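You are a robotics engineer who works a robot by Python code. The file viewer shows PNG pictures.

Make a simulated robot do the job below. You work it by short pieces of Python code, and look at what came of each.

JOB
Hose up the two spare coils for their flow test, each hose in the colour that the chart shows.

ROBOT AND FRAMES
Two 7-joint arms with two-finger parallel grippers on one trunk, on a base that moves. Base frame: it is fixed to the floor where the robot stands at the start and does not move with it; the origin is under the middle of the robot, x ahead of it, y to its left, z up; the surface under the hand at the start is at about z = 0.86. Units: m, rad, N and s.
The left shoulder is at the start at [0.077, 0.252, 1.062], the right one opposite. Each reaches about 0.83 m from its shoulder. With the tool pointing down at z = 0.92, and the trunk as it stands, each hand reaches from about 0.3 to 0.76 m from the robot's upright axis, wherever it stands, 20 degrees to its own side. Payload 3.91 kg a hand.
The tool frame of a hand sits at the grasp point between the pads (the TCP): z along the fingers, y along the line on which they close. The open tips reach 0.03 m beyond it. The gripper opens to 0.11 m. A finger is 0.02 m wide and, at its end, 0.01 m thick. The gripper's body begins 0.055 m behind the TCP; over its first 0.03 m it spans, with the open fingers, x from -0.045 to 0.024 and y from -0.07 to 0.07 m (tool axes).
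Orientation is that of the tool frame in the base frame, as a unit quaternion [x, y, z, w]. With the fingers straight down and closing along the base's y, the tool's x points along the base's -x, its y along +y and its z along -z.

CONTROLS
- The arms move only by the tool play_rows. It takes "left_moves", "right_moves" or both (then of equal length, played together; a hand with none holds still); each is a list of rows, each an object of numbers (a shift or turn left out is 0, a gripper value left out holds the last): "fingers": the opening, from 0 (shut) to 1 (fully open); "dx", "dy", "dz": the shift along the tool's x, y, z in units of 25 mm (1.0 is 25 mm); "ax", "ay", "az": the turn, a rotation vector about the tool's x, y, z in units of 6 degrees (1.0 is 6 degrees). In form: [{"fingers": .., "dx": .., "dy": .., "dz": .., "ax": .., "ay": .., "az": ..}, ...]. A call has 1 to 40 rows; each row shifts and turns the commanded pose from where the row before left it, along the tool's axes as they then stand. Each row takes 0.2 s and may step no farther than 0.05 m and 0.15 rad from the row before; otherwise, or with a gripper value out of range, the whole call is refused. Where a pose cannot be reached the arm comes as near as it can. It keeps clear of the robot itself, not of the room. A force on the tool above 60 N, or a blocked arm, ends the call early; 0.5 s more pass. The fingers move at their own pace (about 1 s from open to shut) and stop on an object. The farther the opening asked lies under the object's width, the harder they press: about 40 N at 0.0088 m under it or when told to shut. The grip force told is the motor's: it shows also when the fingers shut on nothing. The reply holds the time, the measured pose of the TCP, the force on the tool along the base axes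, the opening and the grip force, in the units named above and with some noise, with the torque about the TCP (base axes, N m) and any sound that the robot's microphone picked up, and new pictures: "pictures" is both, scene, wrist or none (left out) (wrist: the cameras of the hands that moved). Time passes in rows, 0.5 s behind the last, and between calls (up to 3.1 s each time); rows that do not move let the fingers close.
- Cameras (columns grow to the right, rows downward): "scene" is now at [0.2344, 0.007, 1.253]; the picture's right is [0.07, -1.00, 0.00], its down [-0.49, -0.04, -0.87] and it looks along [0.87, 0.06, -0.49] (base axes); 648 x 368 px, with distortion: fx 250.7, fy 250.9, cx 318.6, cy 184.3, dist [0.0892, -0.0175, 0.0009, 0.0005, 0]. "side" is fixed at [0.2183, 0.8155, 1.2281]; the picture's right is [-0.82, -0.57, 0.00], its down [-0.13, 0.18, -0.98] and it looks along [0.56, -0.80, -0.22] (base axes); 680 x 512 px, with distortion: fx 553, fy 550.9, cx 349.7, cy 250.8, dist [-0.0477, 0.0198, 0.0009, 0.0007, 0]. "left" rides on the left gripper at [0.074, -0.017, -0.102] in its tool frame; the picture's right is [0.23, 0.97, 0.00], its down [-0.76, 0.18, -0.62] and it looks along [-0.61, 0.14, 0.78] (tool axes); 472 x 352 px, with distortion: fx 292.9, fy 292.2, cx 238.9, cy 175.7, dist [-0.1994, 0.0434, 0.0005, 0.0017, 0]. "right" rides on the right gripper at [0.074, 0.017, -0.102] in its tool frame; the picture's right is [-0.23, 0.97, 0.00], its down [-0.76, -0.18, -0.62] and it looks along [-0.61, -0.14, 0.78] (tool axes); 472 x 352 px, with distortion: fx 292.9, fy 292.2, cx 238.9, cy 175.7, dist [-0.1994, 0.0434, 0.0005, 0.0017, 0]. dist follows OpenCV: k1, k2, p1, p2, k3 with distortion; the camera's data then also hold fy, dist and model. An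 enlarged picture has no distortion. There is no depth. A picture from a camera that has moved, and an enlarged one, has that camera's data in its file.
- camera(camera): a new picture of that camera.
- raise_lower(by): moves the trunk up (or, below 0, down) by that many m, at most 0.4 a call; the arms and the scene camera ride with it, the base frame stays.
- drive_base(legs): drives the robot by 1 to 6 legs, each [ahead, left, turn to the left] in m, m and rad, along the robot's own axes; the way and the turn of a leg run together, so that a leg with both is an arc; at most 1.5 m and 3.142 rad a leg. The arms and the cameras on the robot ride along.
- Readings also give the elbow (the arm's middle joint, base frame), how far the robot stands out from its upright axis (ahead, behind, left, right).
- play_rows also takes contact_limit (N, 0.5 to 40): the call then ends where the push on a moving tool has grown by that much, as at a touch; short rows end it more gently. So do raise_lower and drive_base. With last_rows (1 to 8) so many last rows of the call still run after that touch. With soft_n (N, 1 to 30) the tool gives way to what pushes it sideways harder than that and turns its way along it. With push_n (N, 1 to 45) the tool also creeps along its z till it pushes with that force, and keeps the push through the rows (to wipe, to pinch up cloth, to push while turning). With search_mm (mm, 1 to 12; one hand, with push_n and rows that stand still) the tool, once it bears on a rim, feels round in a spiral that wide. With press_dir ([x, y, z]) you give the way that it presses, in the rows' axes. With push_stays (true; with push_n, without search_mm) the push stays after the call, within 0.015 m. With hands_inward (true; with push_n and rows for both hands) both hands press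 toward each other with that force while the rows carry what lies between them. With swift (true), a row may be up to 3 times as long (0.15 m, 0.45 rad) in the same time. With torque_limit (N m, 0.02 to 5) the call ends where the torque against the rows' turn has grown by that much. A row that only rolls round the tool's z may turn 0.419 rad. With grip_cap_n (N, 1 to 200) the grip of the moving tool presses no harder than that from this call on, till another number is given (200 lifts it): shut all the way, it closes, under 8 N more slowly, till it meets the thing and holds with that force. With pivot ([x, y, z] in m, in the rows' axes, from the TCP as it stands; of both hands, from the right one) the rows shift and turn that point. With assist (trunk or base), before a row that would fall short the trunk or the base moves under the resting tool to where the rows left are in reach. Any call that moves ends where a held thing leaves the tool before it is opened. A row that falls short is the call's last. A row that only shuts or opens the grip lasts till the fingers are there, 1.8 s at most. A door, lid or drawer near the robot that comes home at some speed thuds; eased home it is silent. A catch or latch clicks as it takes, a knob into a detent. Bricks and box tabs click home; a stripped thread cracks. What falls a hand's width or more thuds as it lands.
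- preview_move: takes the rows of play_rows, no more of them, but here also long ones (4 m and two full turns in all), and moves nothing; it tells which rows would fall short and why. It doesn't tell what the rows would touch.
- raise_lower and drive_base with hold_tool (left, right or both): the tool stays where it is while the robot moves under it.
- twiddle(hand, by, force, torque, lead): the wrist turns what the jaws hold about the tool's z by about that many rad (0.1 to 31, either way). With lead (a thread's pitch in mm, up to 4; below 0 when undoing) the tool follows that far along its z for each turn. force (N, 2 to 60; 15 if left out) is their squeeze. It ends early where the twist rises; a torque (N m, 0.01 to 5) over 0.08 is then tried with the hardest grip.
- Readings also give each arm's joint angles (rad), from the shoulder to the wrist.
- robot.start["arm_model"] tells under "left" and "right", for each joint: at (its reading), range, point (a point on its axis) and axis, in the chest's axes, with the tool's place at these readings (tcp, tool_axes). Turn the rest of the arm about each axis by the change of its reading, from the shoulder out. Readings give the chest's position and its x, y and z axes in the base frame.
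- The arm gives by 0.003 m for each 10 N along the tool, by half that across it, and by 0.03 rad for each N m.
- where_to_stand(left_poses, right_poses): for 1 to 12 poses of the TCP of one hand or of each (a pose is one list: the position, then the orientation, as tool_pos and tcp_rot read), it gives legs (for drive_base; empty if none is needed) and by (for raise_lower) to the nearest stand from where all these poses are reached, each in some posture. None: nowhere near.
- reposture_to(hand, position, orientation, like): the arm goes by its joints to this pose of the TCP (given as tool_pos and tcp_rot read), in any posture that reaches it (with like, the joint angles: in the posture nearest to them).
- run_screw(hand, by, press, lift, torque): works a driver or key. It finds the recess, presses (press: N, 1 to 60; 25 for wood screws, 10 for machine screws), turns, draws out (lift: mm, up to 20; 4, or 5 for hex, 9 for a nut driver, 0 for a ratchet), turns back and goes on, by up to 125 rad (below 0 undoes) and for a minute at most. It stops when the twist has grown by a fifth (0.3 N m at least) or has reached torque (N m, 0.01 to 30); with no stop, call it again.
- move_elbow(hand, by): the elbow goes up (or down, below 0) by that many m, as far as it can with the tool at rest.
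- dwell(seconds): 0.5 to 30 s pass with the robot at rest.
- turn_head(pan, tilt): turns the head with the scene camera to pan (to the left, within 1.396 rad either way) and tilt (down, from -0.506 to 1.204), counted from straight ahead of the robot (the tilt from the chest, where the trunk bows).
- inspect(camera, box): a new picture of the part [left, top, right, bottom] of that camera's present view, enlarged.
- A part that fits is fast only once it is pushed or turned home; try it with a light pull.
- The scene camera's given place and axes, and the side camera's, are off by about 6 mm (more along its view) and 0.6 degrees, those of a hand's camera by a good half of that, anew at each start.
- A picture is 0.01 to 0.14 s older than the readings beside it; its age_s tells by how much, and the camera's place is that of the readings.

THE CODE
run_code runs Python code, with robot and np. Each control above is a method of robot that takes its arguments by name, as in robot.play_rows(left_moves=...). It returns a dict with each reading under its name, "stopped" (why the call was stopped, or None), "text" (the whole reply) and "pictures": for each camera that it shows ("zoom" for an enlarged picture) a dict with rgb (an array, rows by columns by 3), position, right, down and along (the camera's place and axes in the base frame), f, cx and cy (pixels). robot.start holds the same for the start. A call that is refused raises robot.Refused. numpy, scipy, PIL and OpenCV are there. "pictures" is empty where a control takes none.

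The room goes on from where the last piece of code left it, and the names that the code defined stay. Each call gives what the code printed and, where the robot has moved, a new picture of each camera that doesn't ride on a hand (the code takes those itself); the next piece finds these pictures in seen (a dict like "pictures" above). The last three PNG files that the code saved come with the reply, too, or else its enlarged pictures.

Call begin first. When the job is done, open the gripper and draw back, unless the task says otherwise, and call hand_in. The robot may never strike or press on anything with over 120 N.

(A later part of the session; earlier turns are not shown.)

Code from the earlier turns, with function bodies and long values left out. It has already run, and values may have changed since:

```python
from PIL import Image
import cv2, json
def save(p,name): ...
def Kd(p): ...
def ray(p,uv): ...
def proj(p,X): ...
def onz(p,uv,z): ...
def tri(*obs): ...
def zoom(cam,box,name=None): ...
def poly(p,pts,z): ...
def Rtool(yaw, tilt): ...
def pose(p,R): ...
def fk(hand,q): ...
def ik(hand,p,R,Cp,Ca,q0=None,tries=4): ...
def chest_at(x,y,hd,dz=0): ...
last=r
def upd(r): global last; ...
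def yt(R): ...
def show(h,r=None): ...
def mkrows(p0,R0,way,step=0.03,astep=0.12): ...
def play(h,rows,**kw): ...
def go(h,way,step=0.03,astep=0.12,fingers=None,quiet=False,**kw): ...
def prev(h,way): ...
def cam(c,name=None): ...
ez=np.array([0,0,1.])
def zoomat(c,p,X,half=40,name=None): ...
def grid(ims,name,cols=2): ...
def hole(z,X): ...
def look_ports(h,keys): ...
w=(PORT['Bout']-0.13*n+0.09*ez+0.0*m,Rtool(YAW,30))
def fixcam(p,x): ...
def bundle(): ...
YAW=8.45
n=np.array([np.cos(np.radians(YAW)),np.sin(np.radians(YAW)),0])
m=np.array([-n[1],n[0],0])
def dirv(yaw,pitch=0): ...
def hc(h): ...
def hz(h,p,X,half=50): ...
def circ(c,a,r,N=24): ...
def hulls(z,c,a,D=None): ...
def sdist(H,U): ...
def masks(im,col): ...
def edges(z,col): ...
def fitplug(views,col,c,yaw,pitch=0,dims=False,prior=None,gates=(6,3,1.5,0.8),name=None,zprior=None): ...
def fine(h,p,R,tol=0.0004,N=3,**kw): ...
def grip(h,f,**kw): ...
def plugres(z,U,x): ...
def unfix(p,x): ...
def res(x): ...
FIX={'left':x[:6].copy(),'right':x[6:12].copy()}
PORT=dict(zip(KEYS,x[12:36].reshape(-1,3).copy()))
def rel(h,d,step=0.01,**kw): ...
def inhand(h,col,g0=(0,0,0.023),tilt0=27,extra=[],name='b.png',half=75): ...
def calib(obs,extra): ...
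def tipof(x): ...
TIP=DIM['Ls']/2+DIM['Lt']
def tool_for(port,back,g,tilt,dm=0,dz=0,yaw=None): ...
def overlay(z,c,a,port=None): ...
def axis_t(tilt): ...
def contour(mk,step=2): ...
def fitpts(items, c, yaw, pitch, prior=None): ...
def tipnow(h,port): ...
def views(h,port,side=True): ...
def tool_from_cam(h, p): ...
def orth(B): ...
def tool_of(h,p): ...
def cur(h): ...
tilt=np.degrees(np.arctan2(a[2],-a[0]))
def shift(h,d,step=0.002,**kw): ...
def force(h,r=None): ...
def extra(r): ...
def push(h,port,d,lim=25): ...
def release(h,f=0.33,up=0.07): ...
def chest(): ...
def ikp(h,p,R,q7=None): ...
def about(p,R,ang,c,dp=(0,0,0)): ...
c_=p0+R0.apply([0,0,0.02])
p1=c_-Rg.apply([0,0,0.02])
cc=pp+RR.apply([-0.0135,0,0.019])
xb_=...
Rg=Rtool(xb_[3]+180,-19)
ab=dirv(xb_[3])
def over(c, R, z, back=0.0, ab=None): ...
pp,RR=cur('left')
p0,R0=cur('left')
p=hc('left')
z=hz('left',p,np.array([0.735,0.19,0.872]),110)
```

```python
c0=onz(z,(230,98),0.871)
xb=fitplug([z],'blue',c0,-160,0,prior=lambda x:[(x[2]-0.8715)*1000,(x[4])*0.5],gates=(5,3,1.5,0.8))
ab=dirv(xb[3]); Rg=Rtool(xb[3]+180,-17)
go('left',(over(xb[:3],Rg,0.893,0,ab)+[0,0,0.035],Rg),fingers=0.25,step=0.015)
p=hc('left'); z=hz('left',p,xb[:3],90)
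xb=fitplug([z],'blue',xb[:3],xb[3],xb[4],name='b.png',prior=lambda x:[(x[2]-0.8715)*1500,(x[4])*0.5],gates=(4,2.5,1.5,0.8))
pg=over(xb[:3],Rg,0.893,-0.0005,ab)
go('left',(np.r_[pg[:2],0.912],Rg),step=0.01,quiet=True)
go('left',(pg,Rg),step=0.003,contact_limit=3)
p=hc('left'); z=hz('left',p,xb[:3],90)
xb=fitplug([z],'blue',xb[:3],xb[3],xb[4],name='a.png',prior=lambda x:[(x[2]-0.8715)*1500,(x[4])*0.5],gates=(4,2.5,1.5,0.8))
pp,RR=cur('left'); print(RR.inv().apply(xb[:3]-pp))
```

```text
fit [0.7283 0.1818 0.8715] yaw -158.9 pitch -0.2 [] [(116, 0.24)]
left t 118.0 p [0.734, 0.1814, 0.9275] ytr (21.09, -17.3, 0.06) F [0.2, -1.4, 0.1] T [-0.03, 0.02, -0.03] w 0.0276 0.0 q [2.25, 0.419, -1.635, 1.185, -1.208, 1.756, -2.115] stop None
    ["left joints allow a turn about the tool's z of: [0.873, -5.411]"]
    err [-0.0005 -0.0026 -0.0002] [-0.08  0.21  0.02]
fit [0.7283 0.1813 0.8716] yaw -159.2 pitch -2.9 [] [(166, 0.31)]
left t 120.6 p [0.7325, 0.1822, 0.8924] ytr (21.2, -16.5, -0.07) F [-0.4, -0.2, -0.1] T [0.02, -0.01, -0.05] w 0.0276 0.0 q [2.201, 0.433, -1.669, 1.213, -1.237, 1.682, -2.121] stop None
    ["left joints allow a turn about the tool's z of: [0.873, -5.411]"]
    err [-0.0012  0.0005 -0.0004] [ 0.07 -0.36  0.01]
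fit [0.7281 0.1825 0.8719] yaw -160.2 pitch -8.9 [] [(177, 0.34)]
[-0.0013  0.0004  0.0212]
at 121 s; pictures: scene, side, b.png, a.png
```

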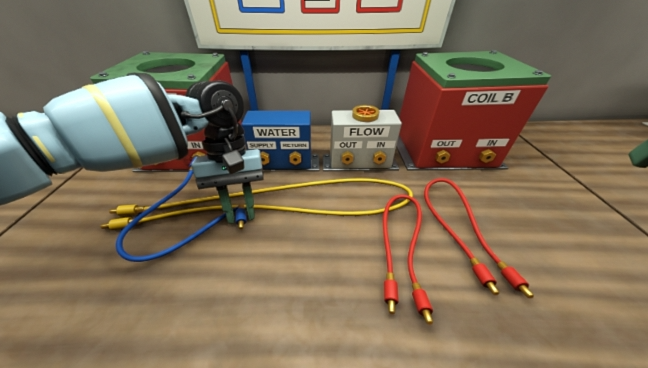

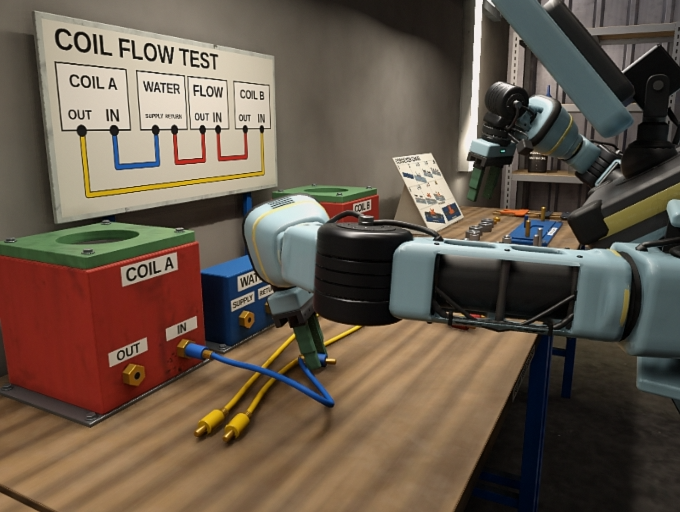

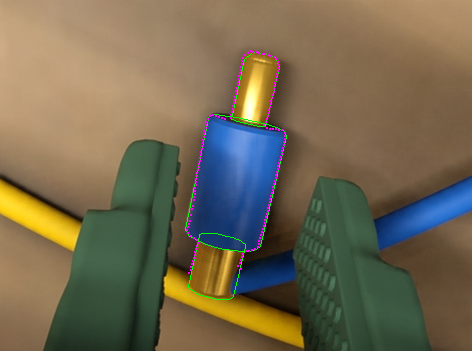

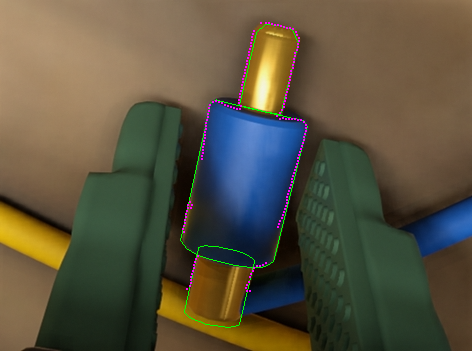

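```python
shift('left',-0.0015*ab)
grip('left',0.0)
p0,R0=cur('left')
go('left',[(p0+[0,0,0.02],R0),(p0+[-0.025,-0.02,0.04],Rtool(35,-20))],step=0.01)
def measure(h,col,g0,a0,cams=('side',),name='a.png',half=85):
    pp,RR=cur(h); c=pp+RR.apply(g0); a=RR.apply(a0); yv=RR.apply([0,1,0])
    vs=[hz(h,hc(h),c,half)]+[hz(k,hc(k),c,57 if k=='side' else 54) for k in cams]
    xx=fitplug(vs,col,c,np.degrees(np.arctan2(a[1],a[0])),np.degrees(np.arcsin(a[2])),name=name,prior=lambda x:[(x[:3]-pp)@yv*300,dirv(x[3],x[4])@yv*30],gates=(4,2.5,1.5,0.8))
    g=RR.inv().apply(xx[:3]-pp); a=RR.inv().apply(dirv(xx[3],xx[4]))
    print('in hand g',g,'axis',a,'tilt %.1f skew %.1f'%(np.degrees(np.arctan2(a[2],abs(a[0]))),np.degrees(np.arcsin(a[1]))))
    return g,a,vs
g,a,vs=measure('left','blue',[0,0,0.021],[np.cos(0.36),0,np.sin(0.36)])
```

```text
left t 122.5 p [0.7342, 0.1828, 0.8929] ytr (21.33, -16.52, -0.16) F [0.0, -0.3, 0.1] T [0.0, 0.0, -0.01] w 0.0185 40.0 q [2.203, 0.428, -1.667, 1.199, -1.237, 1.686, -2.128] stop None
    ["left joints allow a turn about the tool's z of: [0.873, -5.411]"]
left t 124.3 p [0.7097, 0.1627, 0.9331] ytr (34.83, -19.99, 0.12) F [-0.2, -1.3, -0.4] T [0.0, -0.02, -0.03] w 0.0185 40.6 q [2.246, 0.482, -1.618, 1.323, -1.133, 1.689, -1.799] stop None
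    ["left joints allow a turn about the tool's z of: [1.222, -5.236]"]
    err [-0.0003  0.0003  0.0011] [ 0.03  0.1  -0.19]
fit [0.703  0.1598 0.9126] yaw -144.8 pitch 3.4 [] [(131, 0.26), (76, 0.32)]
in hand g [-0.0011  0.0002  0.0234] axis [ 0.9581 -0.006   0.2864] tilt 16.6 skew -0.3
at 124 s; pictures: scene, side, a.png
```

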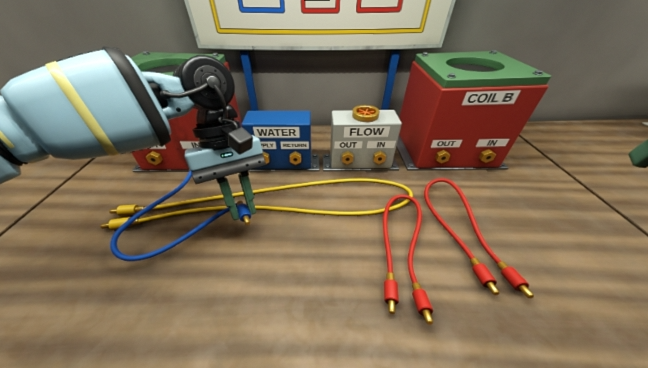

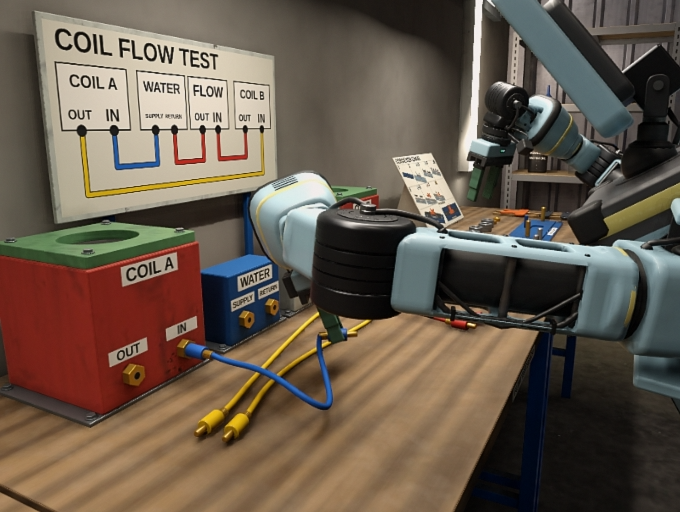

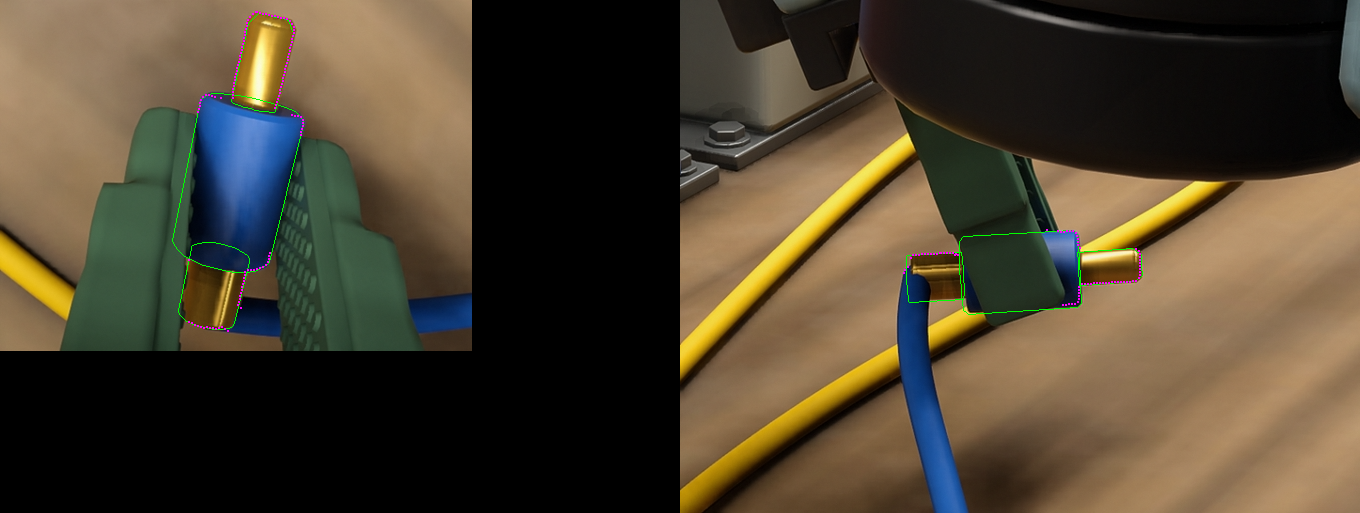

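```python
def setgrip(g_,a_):
    global g,ax,tilt,rev
    g=np.array(g_); rev=a_[0]>0; tilt=np.degrees(np.arctan2(a_[2],abs(a_[0]))); ax=np.array([(1 if rev else -1)*np.cos(np.radians(tilt)),0,np.sin(np.radians(tilt))])
def Rplug(yaw,pitch=0): return Rtool(yaw+180,-tilt-pitch) if rev else Rtool(yaw,tilt+pitch)
def hold_at(c,yaw,pitch=0):
    R=Rplug(yaw,pitch); return np.array(c)-R.apply(g),R
def at_port(port,back,dm=0,dz=0): return hold_at(PORT[port]-n*(back+TIP)+dm*m+dz*ez,YAW)
def tipnow(h,port):
    pp,RR=cur(h); t=pp+RR.apply(g+TIP*ax)-PORT[port]; o=np.array([t@n,t@m,t[2]]); a=RR.apply(ax)
    print('   tip (n,m,z) mm',(o*1000).round(1),'yaw err %.1f pitch %.1f'%(np.degrees(a@m),np.degrees(a[2]))); return o
def views(h,port,side='side'):
    pp,RR=cur(h); c=pp+RR.apply(g); a=RR.apply(ax)
    z=hz(h,hc(h),c+0.012*a,80); ims=[z,overlay(z,c,a,PORT[port])]; grid(ims,'a.png')
    sd=None
    if side:
        sd=hz(side,hc(side),c+0.015*a,57); grid([sd,overlay(sd,c,a,PORT[port])],'b.png')
    return z,sd
setgrip(g,a)
way=[hold_at((0.73,0.155,0.92),-110),hold_at((0.76,0.15,0.925),-60),hold_at((0.785,0.16,0.925),-20),at_port('sup',0.04,dz=0.01)]
prev('left',way)
go('left',way,step=0.015,astep=0.1)
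go('left',at_port('sup',0.012),step=0.007); tipnow('left','sup')
z,sd=views('left','sup')
```

```text
preview: every row is in reach
left t 130.3 p [0.7983, 0.1651, 0.9382] ytr (-171.31, -16.6, -0.01) F [0.5, 0.0, 0.0] T [0.01, -0.01, -0.02] w 0.0185 40.4 q [2.484, 0.398, -1.948, 1.405, -1.454, 1.236, 0.993] stop None
    ["left joints allow a turn about the tool's z of: [4.014, -2.094]"]
    err [ 0.0023 -0.0004 -0.0021] [-0.04  0.07  0.1 ]
left t 131.5 p [0.8242, 0.1699, 0.9308] ytr (-171.42, -16.6, -0.02) F [0.0, -0.5, -0.2] T [-0.01, 0.0, 0.01] w 0.0185 39.8 q [2.438, 0.353, -1.939, 1.271, -1.445, 1.232, 0.909] stop None
    ["left joints allow a turn about the tool's z of: [3.84, -2.094]"]
    err [-0.0019  0.0005  0.0007] [ 0.02  0.1  -0.06]
   tip (n,m,z) mm [-13.8   0.7   0.6] yaw err -0.1 pitch -0.1
at 131 s; pictures: scene, side, a.png, b.png
```

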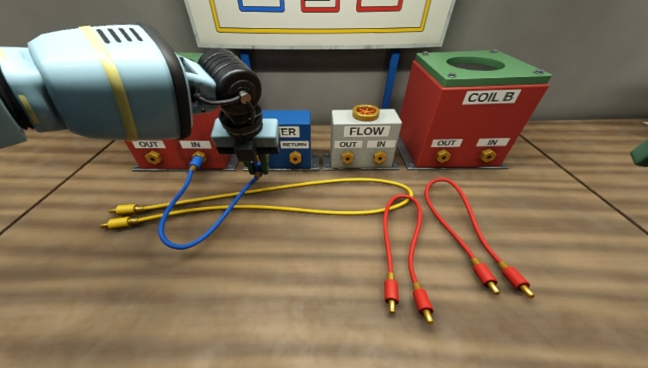

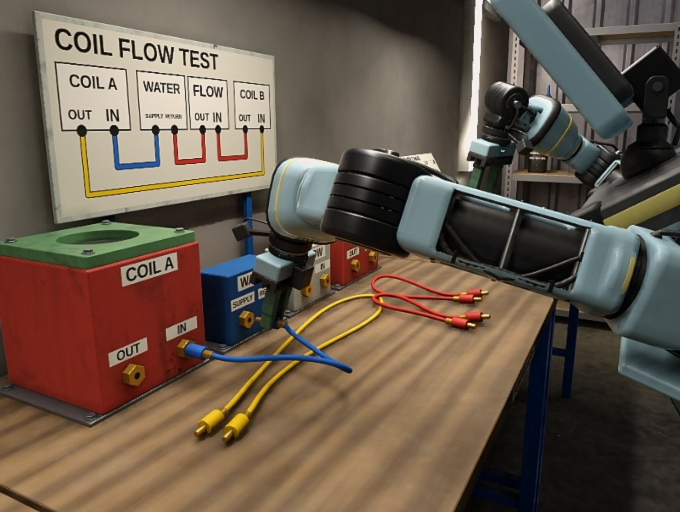

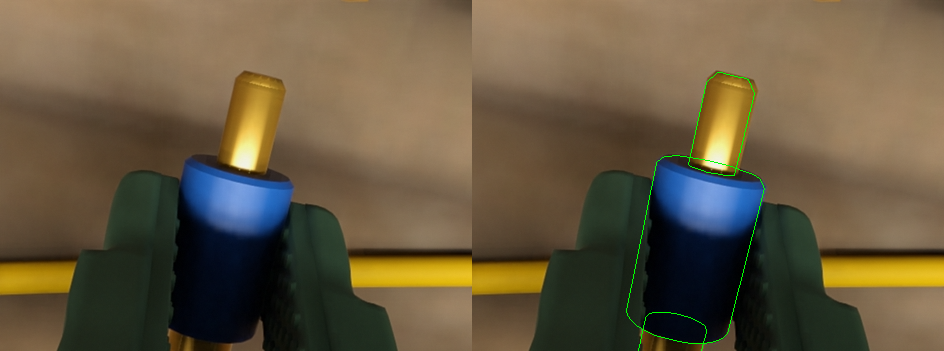

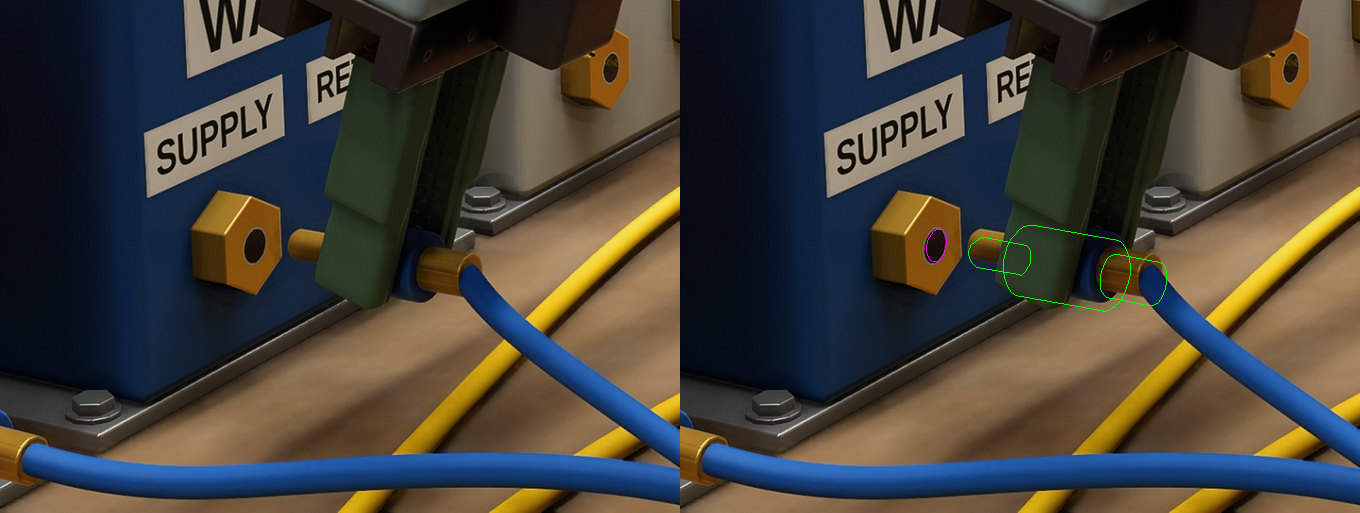

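```python
pp,RR=cur('left'); c=pp+RR.apply(g)
U=edges(z,'blue'); a_=RR.apply(ax); Hs=hulls(z,c,a_)
it=[(z,i,U[(np.abs(sdist(Hs[i],U))<3)&(np.min([sdist(H,U) for H in Hs],0)>-3)][::4]) for i in (0,1)]
it+=[(sd,1,[(289,245),(298,229),(320,231),(297,258),(315,262)]),(sd,2,[(440,247),(462,251),(440,290),(460,295)])]
xx=fitpts(it,c,YAW,0); t=tipof(xx)-PORT['sup']; print(t@n,t@m,t[2])
def hexpts(P,r=0.0145):
    t=np.radians(np.arange(6)*60); return P+r*(np.outer(np.cos(t),ez)+np.outer(np.sin(t),m))
z3=hz('left',hc('left'),PORT['sup']-0.012*n,90); im=overlay(z3,xx[:3],dirv(*xx[3:]),PORT['sup'])
cv2.polylines(im,[np.round(proj(z3,hexpts(PORT['sup']))).astype(np.int32)],True,(0,255,255),1)
im2=overlay(sd,xx[:3],dirv(*xx[3:]),PORT['sup']); cv2.polylines(im2,[np.round(proj(sd,hexpts(PORT['sup']))).astype(np.int32)],True,(0,255,255),1)
grid([z3,im],'a.png'); Image.fromarray(im2).save('b.png')
```

```text
[0.8297 0.1713 0.9115 8.5507 0.1695] [-0.6  0.1 -0.3 -0.1 -0.3 -0.1  0.2  0.1 -0.1 -0.1  0.   0.1  0.1  0.   0.   0.   0.1  0.1 -0.1 -0.  -0.  -0.  -0.  -0.1 -0.6 -0.   0.1 -0.1  0.1
 -0.1 -0.1 -0.4 -0.1]
-0.013608455699302469 0.0009113867784415898 0.003268766358382358
at 131 s; pictures: a.png, b.png
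```

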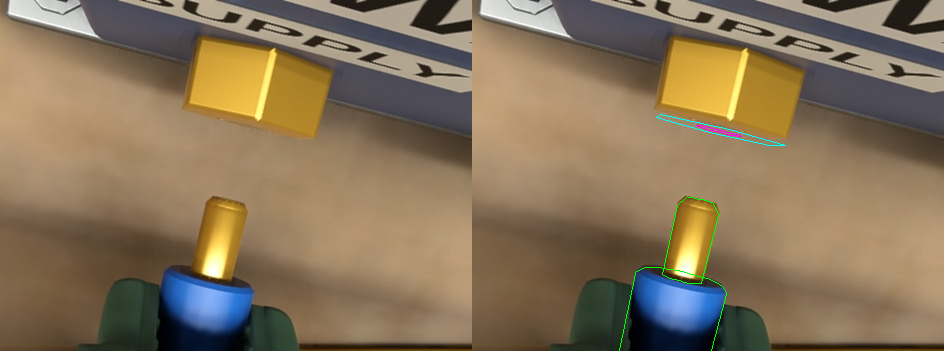

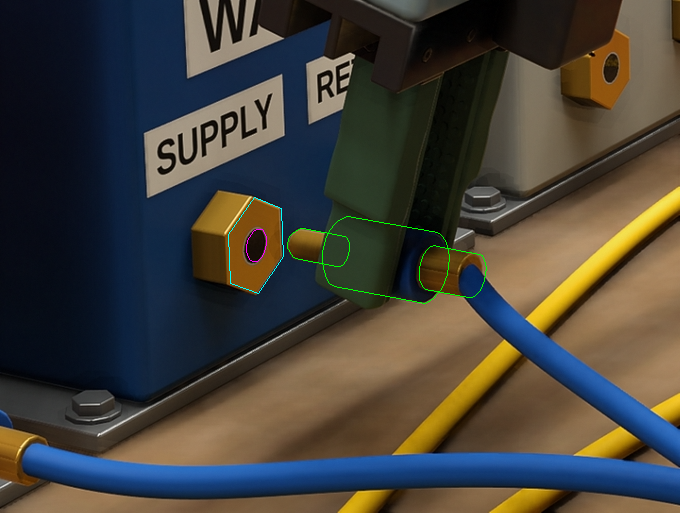

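```python
setgrip(RR.inv().apply(xx[:3]-pp),RR.inv().apply(dirv(*xx[3:]))); print(g,tilt)
shift('left',-0.0009*m-0.0030*ez+0.010*n,step=0.003); tipnow('left','sup')
def Fv(h):
    F=np.array(last.get(h+'_mean force',last[h+'_wrist_force'])); return np.array([F@n,F@m,F[2]])
o=push('left','sup',0.011*n,lim=8)
z,sd=views('left','sup')
```

```text
[-0.0002  0.0001  0.021 ] 16.379903174889503
   tip (n,m,z) mm [-3.7  1.5  0.9] yaw err -0.1 pitch 0.2
   F (n,m,z) [-4.5  1.6 -0. ] T [0.03, 0.11, 0.05] w 0.0185 stop None []
   tip (n,m,z) mm [ 5.4  0.3 -0.4] yaw err -0.0 pitch -0.1
   []
at 136 s; pictures: scene, side, a.png, b.png
```

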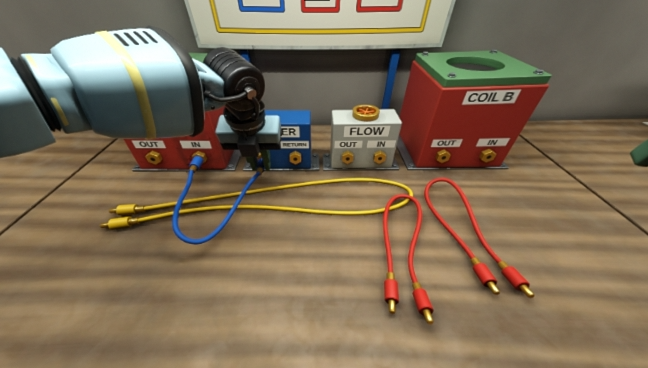

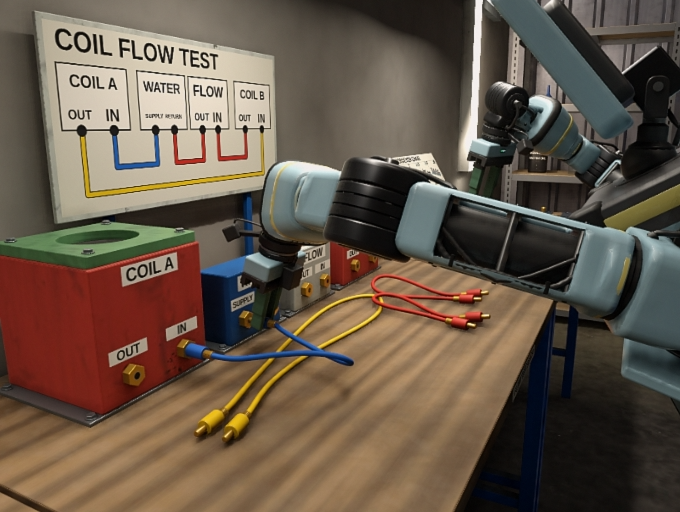

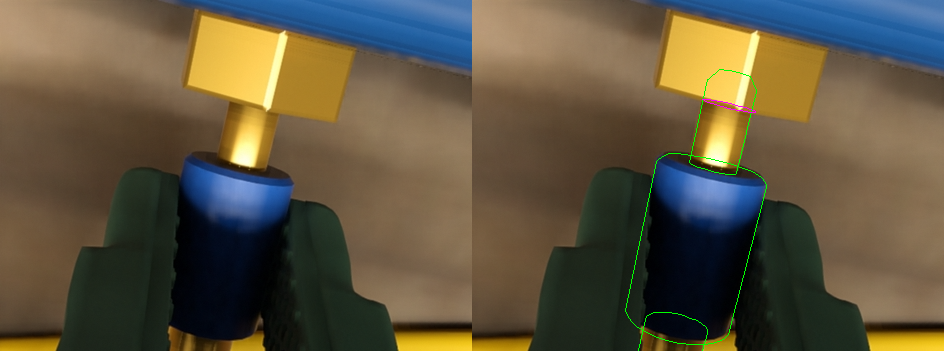

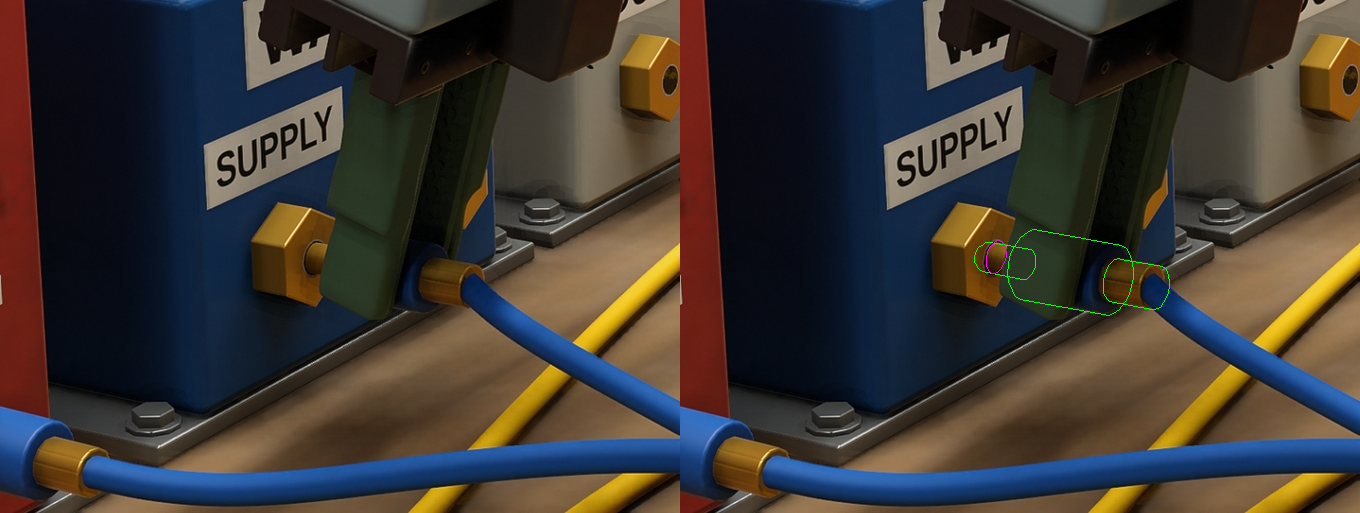

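```python
def seat(h,port,fmax=28):
    for i in range(14):
        F=Fv(h); lat=np.clip(F[1:]*0.00012,-0.0005,0.0005)
        o=push(h,port,0.0025*n+lat[0]*m+lat[1]*ez)
        if any('snap' in l for l in extra(last)): return True
        if Fv(h)[0]<-fmax or last['stopped'] or o[0]>0.021: return False
    return False
def pulltest(h,port):
    o0=tipnow(h,port)
    for i in range(8):
        F=Fv(h); o=push(h,port,-np.clip((5.5-F[0])*0.0003,0.001,0.003)*n)
        if Fv(h)[0]>4.5 or o[0]<o0[0]-0.004: break
    ok=Fv(h)[0]>4.5 and o[0]>o0[0]-0.002
    push(h,port,0.002*n); print('pull test ok:',ok); return ok
ok=seat('left','sup'); print(ok)
if ok: ok=pulltest('left','sup')
z,sd=views('left','sup')
```

```text
F (n,m,z) [-4.   1.5 -0.4] T [0.02, 0.11, 0.04] w 0.0185 stop None []
   tip (n,m,z) mm [9.4 0.2 0.7] yaw err 0.1 pitch -0.1
   []
   F (n,m,z) [-6.8  2.  -0.7] T [0.01, 0.21, 0.03] w 0.0185 stop None []
   tip (n,m,z) mm [10.6  0.6  0. ] yaw err 0.0 pitch -0.3
   []
   F (n,m,z) [-9.6  2.4 -0.2] T [0.02, 0.25, 0.08] w 0.0185 stop None []
   tip (n,m,z) mm [11.4  1.   0.8] yaw err 0.0 pitch -0.5
   []
   F (n,m,z) [-14.8   1.4  -0.9] T [-0.01, 0.37, 0.04] w 0.0185 stop None []
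   tip (n,m,z) mm [12.2  0.8  0.8] yaw err -0.1 pitch -0.7
   []
   F (n,m,z) [-12.8   1.2  -0.4] T [-0.01, 0.27, 0.08] w 0.0185 stop None ['heard: snap']
   tip (n,m,z) mm [15.  -0.3 -0.4] yaw err -0.2 pitch -0.6
   ['heard: snap']
True
   tip (n,m,z) mm [15.  -0.3 -0.4] yaw err -0.2 pitch -0.6
   F (n,m,z) [-5.1  0.2 -0.8] T [0.0, 0.14, 0.01] w 0.0185 stop None []
   tip (n,m,z) mm [15.9  0.6 -0.6] yaw err -0.0 pitch -0.3
   []
   F (n,m,z) [ 0.5 -2.3 -0.6] T [-0.06, 0.01, -0.08] w 0.0185 stop None []
   tip (n,m,z) mm [15.1  1.5  0.4] yaw err -0.1 pitch 0.1
   []
   F (n,m,z) [ 5.  -3.3 -0.3] T [-0.03, -0.07, -0.1] w 0.0185 stop None []
   tip (n,m,z) mm [14.7 -0.   0.5] yaw err -0.2 pitch 0.5
   []
   F (n,m,z) [ 2.6 -2.8 -0.8] T [-0.08, -0.11, -0.08] w 0.0185 stop None []
   tip (n,m,z) mm [14.8 -0.1  0.5] yaw err -0.2 pitch 0.4
   []
pull test ok: True
at 147 s; pictures: scene, side, a.png, b.png
```

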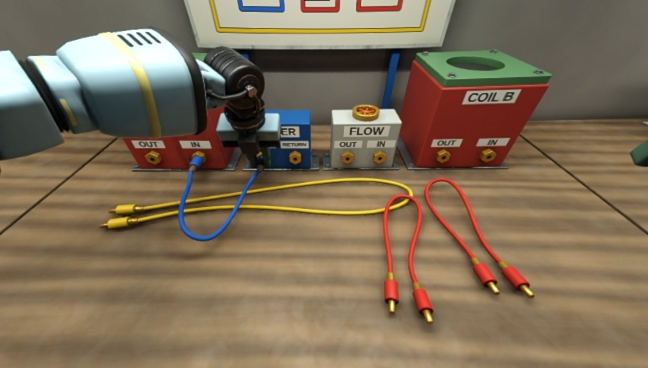

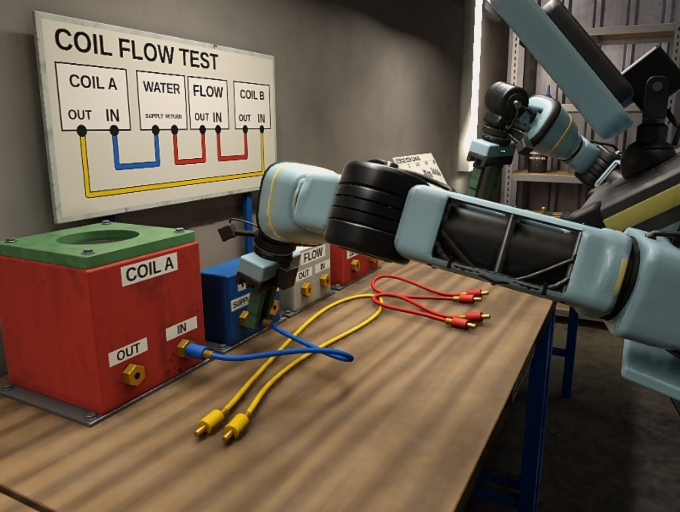

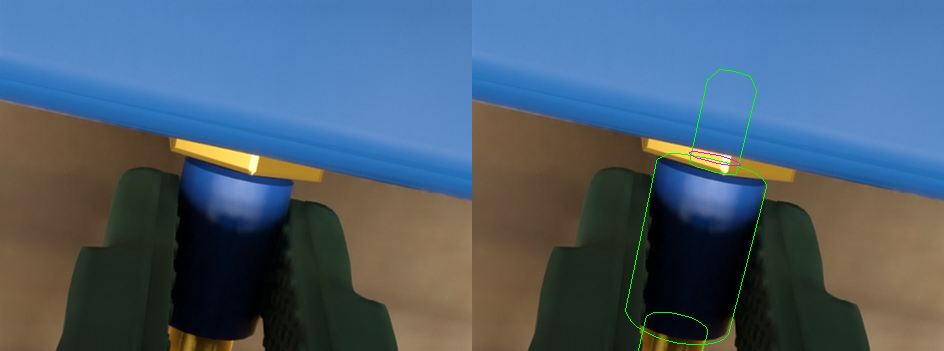

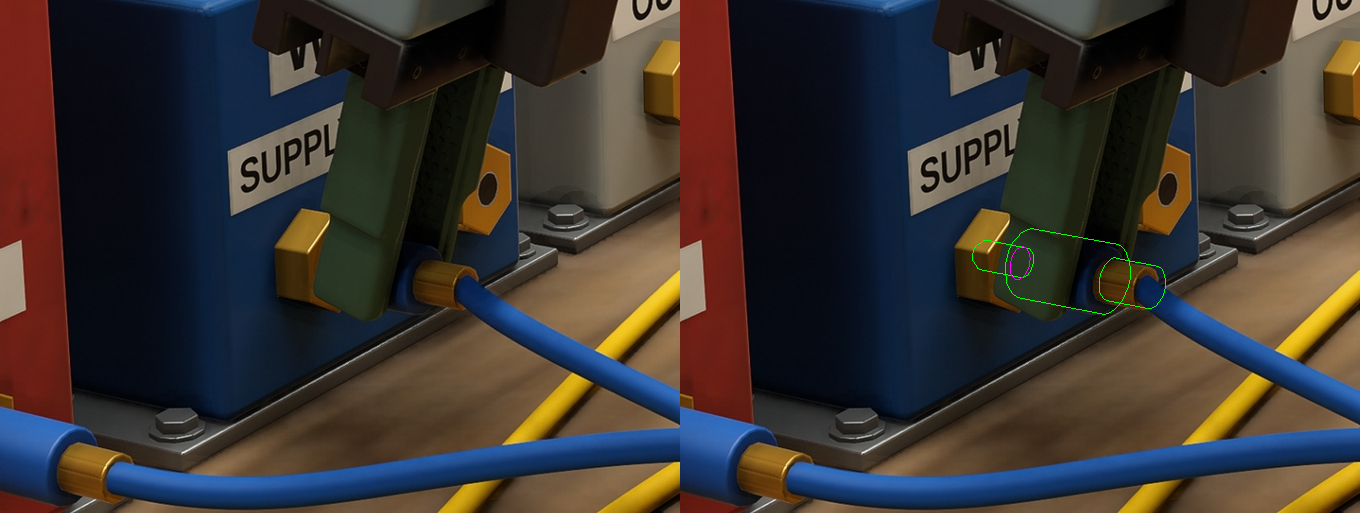

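```python
release('left')
LPARK=(np.array([0.62,0.42,1.10]),Rtool(YAW+40,15))
go('left',[(np.array([0.72,0.20,1.07]),Rtool(150,0)),(np.array([0.66,0.32,1.09]),Rtool(90,5)),LPARK])
sd=hz('side',hc('side'),(PORT['Ain']+PORT['sup'])/2-0.02*n,80); save(sd,'a.png')
sc=fixcam(zoom('scene',[350,165,560,335],'b.png'),FIX['scene'])
```

```text
left t 149.7 p [0.8022, 0.1686, 1.0322] ytr (-171.73, -16.96, -0.27) F [-0.4, 0.3, -0.4] T [-0.01, -0.03, 0.01] w 0.0365 0.1 q [2.576, 0.372, -1.864, 1.29, -1.368, 1.393, 0.887] stop None
    ["left joints allow a turn about the tool's z of: [3.84, -2.094]"]
    err [-0.0011  0.0004 -0.0006] [ 0.07 -0.05  0.15]
left t 154.8 p [0.6184, 0.4179, 1.0985] ytr (48.17, 14.83, -0.34) F [0.0, -0.7, 0.0] T [0.02, -0.04, 0.0] w 0.0365 0.1 q [2.714, 1.1, -1.644, 1.742, -1.491, 1.899, -1.824] stop None
    ["left joints allow a turn about the tool's z of: [1.047, -4.712]"]
    err [ 0.0007 -0.0013 -0.0006] [-0.27 -0.12 -0.2 ]
at 155 s; pictures: scene, side, a.png, b.png
```

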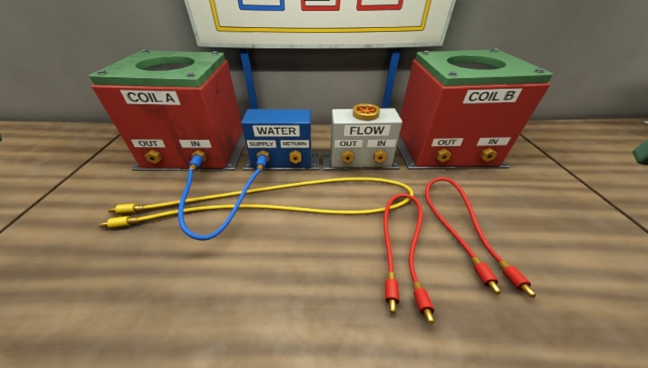

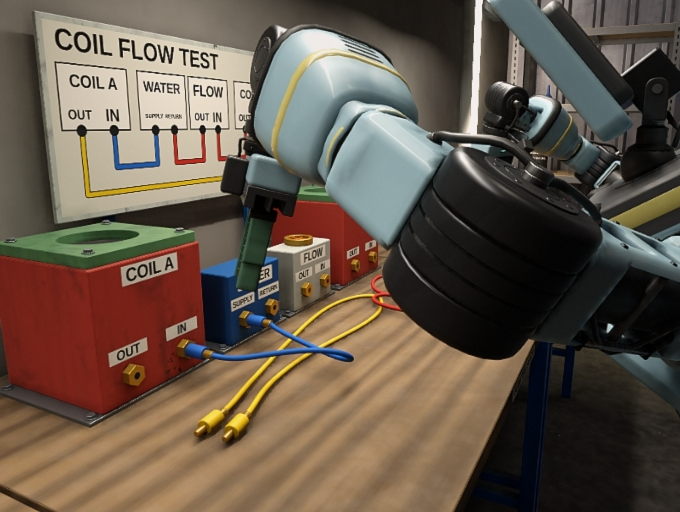

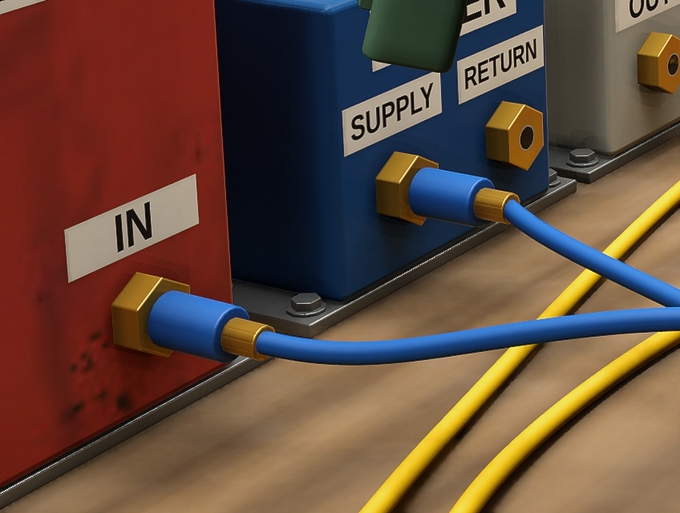

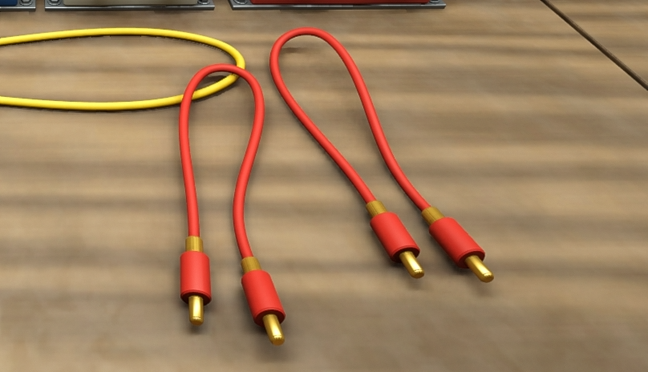

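```python
cr=onz(sc,(195,276),0.871); print(cr, onz(sc,(196,320),0.871),onz(sc,(194,238),0.871))
for t in (22,30):
    R=Rtool(183,t); ikp('left',cr-R.apply([0,0,0.021]),R,1.0)
    R=Rtool(YAW,t); 
    for k in('Fout','ret'): ikp('left',PORT[k]-0.010*n-R.apply([0,0,0.021]),R,-2.0)
    R=Rtool(130,t); ikp('left',np.array([0.53,-0.05,0.91]),R,0)
    R=Rtool(70,t); ikp('left',np.array([0.57,0.03,0.91]),R,-0.6)
```

```text
[ 0.6134 -0.1011  0.871 ] [ 0.5833 -0.0993  0.871 ] [ 0.6426 -0.1028  0.871 ]
left [ 0.621 -0.101  0.89 ] (-177.0, 22.0, 0.0) [ 2.29 -0.14 -1.76  1.21 -0.99  1.56  1.22] err 0.0 0.0 margin 0.26 [0.55 0.18 1.1 ]
left [ 0.886 -0.023  0.928] (8.45, 22.0, 0.0) [ 2.21 -0.36 -1.57  0.34 -1.77  1.34 -2.41] err 0.0002 0.0 margin 0.04 [0.54 0.11 1.08]
left [0.867 0.099 0.928] (8.45, 22.0, 0.0) [ 2.25  0.15 -1.65  1.02 -1.74  1.34 -2.22] err 0.0 0.0 margin 0.55 [0.55 0.27 1.1 ]
left [ 0.53 -0.05  0.91] (130.0, 22.0, 0.0) [ 2.49 -0.09 -1.81  1.68 -1.    1.58  0.64] err 0.0 0.0 margin 0.31 [0.54 0.19 1.17]
left [0.57 0.03 0.91] (70.0, 22.0, 0.0) [ 2.54  0.1  -1.85  1.96 -1.38  1.58 -0.28] err 0.0 0.0 margin 0.42 [0.53 0.25 1.19]
left [ 0.624 -0.101  0.889] (-177.0, 30.0, -0.0) [ 2.3  -0.2  -1.85  1.07 -0.81  1.61  1.1 ] err 0.0 0.0 margin 0.2 [0.55 0.16 1.1 ]
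left [ 0.883 -0.023  0.927] (8.45, 30.0, 0.0) [ 2.19 -0.18 -1.57  0.75 -1.96  1.31 -2.14] err 0.0 0.0 margin 0.22 [0.55 0.16 1.08]
left [0.865 0.099 0.927] (8.45, 30.0, 0.0) [ 2.24  0.22 -1.65  1.2  -1.91  1.28 -2.08] err 0.0 0.0 margin 0.62 [0.54 0.3  1.09]
left [ 0.53 -0.05  0.91] (130.0, 30.0, 0.0) [ 2.51 -0.17 -1.89  1.57 -0.89  1.66  0.56] err 0.0 0.0 margin 0.23 [0.54 0.17 1.17]
left [0.57 0.03 0.91] (70.0, 30.0, 0.0) [ 2.58  0.01 -1.9   1.93 -1.37  1.64 -0.25] err 0.0 0.0 margin 0.37 [0.53 0.22 1.2 ]
at 155 s; pictures: none, as the robot has not moved
```

```python
import time; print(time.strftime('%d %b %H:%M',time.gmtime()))
def ztouch(t): t=np.radians(abs(t)); return 0.8604+0.03*np.cos(t)+0.01*np.sin(t)
def Rg_for(yaw,t,rv): return Rtool(yaw+180,-t) if rv else Rtool(yaw,t)
def seeplug(h,col,x,name='b.png',zc=0.8715,half=90,gates=(6,3,1.5,0.8),wp=0.5):
    z=hz(h,hc(h),x[:3],half); p0=x[4]
    return fitplug([z],col,x[:3],x[3],x[4],name=name,prior=lambda y:[(y[2]-zc)*1200,(y[4]-p0)*wp],gates=gates)
def lower(h,col,x,t,rv=False,back=0.001,f=0.27,zc=0.8715,dz=0.0015):
    Rg=Rg_for(x[3],t,rv); ab=dirv(x[3]); zg=ztouch(t)+dz
    go(h,(over(x[:3],Rg,zg,back,ab)+[0,0,0.03],Rg),fingers=f,step=0.015,quiet=True)
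    x=seeplug(h,col,x,zc=zc,gates=(4,2.5,1.5,0.8))
    Rg=Rg_for(x[3],t,rv); ab=dirv(x[3]); pg=over(x[:3],Rg,zg,back,ab)
    go(h,(pg+[0,0,0.02],Rg),step=0.01,quiet=True)
    go(h,(pg,Rg),step=0.003,contact_limit=3)
    x=seeplug(h,col,x,name='a.png',zc=zc,gates=(4,2.5,1.5,0.8))
    pp,RR=cur(h); print('g',RR.inv().apply(x[:3]-pp)); return x
x1=np.r_[cr,177,2]
R=Rtool(177,31)
way=[(np.array([0.62,0.2,1.04]),Rtool(100,20)),(np.array([0.62,0.0,0.99]),Rtool(150,25)),(over(cr,R,0.893)+[0,0,0.06],R)]
prev('left',way); go('left',way,fingers=0.3)
x1=seeplug('left','red',x1)
```

```text
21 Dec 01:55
Traceback (most recent call last):
  File "code50", line 19, in <module>
    way=[(np.array([0.62,0.2,1.04]),Rtool(100,20)),(np.array([0.62,0.0,0.99]),Rtool(150,25)),(over(cr,R,0.893)+[0,0,0.06],R)]
                                                                                              ~~~~^^^^^^^^^^^^
  File "code40", line 7, in over
    c=c-back*ab; zt=R.apply([0,0,1]); return c-zt*((c[2]-z)/zt[2])
        ~~~~^~~
TypeError: unsupported operand type(s) for *: 'float' and 'NoneType'
at 155 s; pictures: none, as the robot has not moved
```

```python
way=[(np.array([0.62,0.2,1.04]),Rtool(100,20)),(np.array([0.62,0.0,0.99]),Rtool(150,25)),(over(cr,R,0.893,0,n)+[0,0,0.06],R)]
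prev('left',way); go('left',way,fingers=0.3)
x1=seeplug('left','red',x1)
```

```text
preview: left hand would fall short: row 5 (row 5: the arm would meet the robot's body; short by 0.017 m and 0.07 rad; another posture of the arm reaches the last pose; with assist the robot looks for a place from which the rows are in reach)
left t 159.2 p [0.6252, -0.0722, 0.9626] ytr (169.04, 29.3, 0.26) F [1.0, 0.8, -0.2] T [0.02, 0.01, -0.02] w 0.0333 0.2 q [2.435, -0.178, -1.824, 1.07, -0.768, 1.785, 0.881] stop None
    ["left hand out of reach, approached as far as the arm can: row 20 (row 20: the arm would meet the robot's body; short by 0.011 m and 0.052 rad)", "left joints allow a turn about the tool's z of: [4.014, 0.0]"]
    err [-0.001   0.0317  0.0117] [-0.62 -1.54 -7.93]
fit [ 0.6176 -0.0991  0.8772] yaw 176.4 pitch 15.0 [] [(101, 0.43)]
at 159 s; pictures: scene, side, b.png
```

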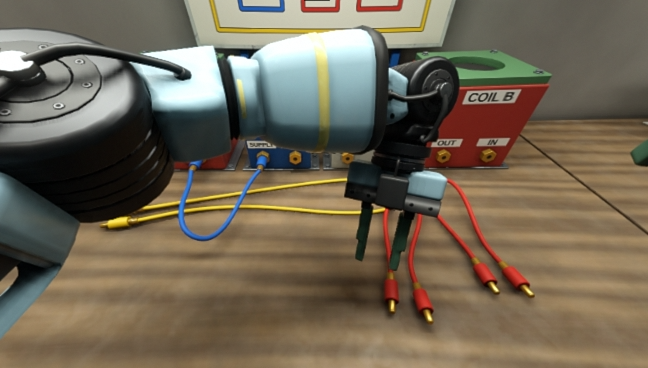

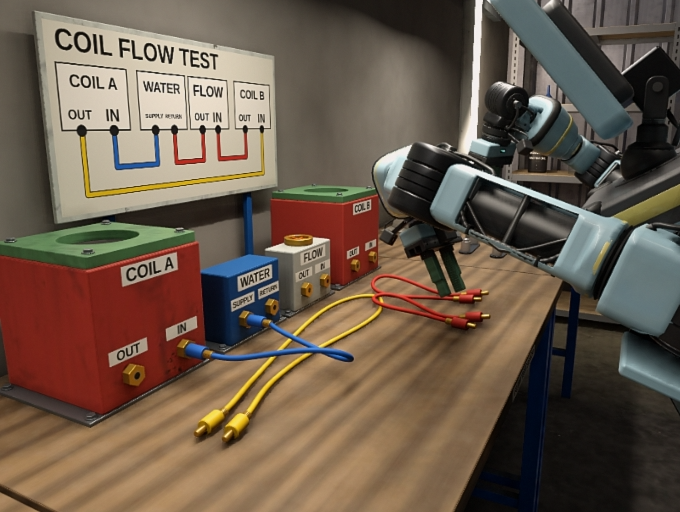

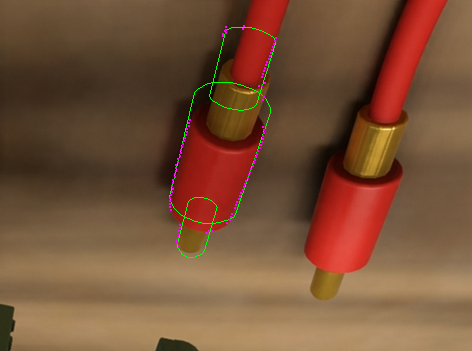

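```python
def safe(h,way,**kw):
    if isinstance(way,tuple): way=[way]
    t=prev(h,way)
    if 'every row' not in t: raise RuntimeError('not in reach')
    return go(h,way,**kw)
go('left',(np.array([0.62,0.0,1.0]),Rtool(150,25)))
LPARK=(np.array([0.50,0.40,1.16]),Rtool(YAW+20,5))
safe('left',[(np.array([0.62,0.2,1.08]),Rtool(90,15)),LPARK])
x1=np.r_[cr,177,2]
def RR_(yaw,t=22): return Rg_for(yaw,t,True)
def at(c,yaw,t=22): R=RR_(yaw,t); return np.array(c)-R.apply([0,0,0.021]),R
w=[at(cr+[0,0,0.06],177),at(cr,177),at((0.55,-0.09,0.885),150),at((0.54,-0.02,0.885),100),at((0.60,0.03,0.885),40),at((0.72,0.0,0.89),5),at(PORT['Fout']-0.015*n,YAW)]
for k in range(1,len(w)+1): prev('right',w[:k])
```

```text
left t 160.3 p [0.6228, -0.0031, 0.9969] ytr (150.01, 24.74, -0.43) F [0.0, 0.4, 0.4] T [-0.03, 0.01, 0.0] w 0.0333 0.0 q [2.525, 0.002, -1.777, 1.321, -0.894, 1.841, 0.625] stop None
    ["left joints allow a turn about the tool's z of: [3.665, -2.618]"]
    err [ 0.0018 -0.0017 -0.0017] [ 0.12 -0.22 -0.04]
preview: left hand would fall short: row 6 (row 6: joint 1, 6 at its end (1 is at the shoulder); short by 0.063 m and 0.279 rad; another posture of the arm reaches the last pose; with assist the robot looks for a place from which the rows are in reach)
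Traceback (most recent call last):
  File "code52", line 9, in <module>
    safe('left',[(np.array([0.62,0.2,1.08]),Rtool(90,15)),LPARK])
    ~~~~^^^^^^^^^^^^^^^^^^^^^^^^^^^^^^^^^^^^^^^^^^^^^^^^^^^^^^^^^
  File "code52", line 5, in safe
    if 'every row' not in t: raise RuntimeError('not in reach')
                             ^^^^^^^^^^^^^^^^^^^^^^^^^^^^^^^^^^
RuntimeError: not in reach
at 160 s; pictures: scene, side
```

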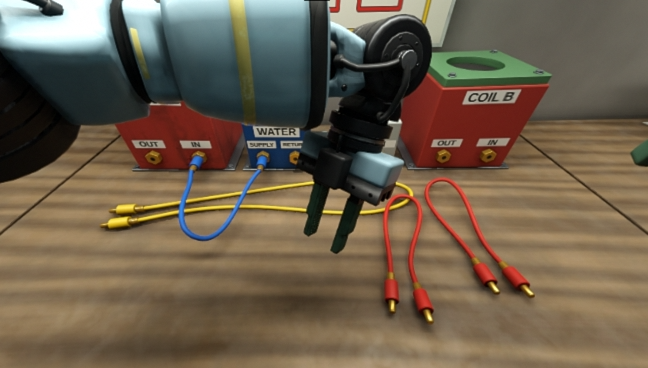

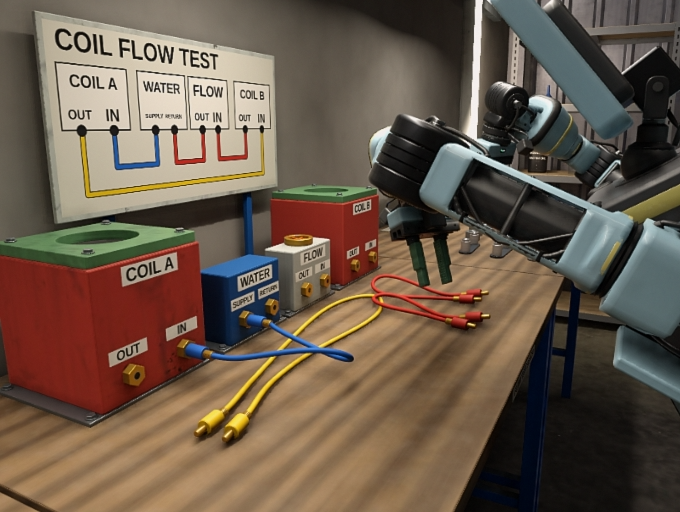

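```python
LPARK=(np.array([0.55,0.24,1.19]),Rtool(YAW+5,10))
safe('left',[(np.array([0.62,0.18,1.08]),Rtool(80,15)),LPARK])
x1=np.r_[cr,177,2]
def RR_(yaw,t=22): return Rg_for(yaw,t,True)
def at(c,yaw,t=22): R=RR_(yaw,t); return np.array(c)-R.apply([0,0,0.021]),R
w=[at(cr+[0,0,0.06],177),at(cr,177),at((0.55,-0.09,0.885),150),at((0.54,-0.02,0.885),100),at((0.60,0.03,0.885),40),at((0.72,0.0,0.89),5),at(PORT['Fout']-0.015*n,YAW)]
for k in range(1,len(w)+1): prev('right',w[:k])
```

```text
preview: every row is in reach
left t 164.9 p [0.5489, 0.2392, 1.1905] ytr (13.38, 10.17, -0.04) F [-0.1, 0.3, -0.9] T [0.0, -0.01, 0.02] w 0.0333 0.1 q [2.794, 0.831, -1.361, 1.859, -1.063, 2.009, -1.869] stop None
    ["left joints allow a turn about the tool's z of: [1.047, -4.887]"]
    err [-0.0008  0.0009  0.0014] [ 0.02 -0.13 -0.02]
preview: every row is in reach
preview: every row is in reach
preview: every row is in reach
preview: every row is in reach
preview: every row is in reach
preview: every row is in reach
preview: every row is in reach
at 165 s; pictures: scene, side
```

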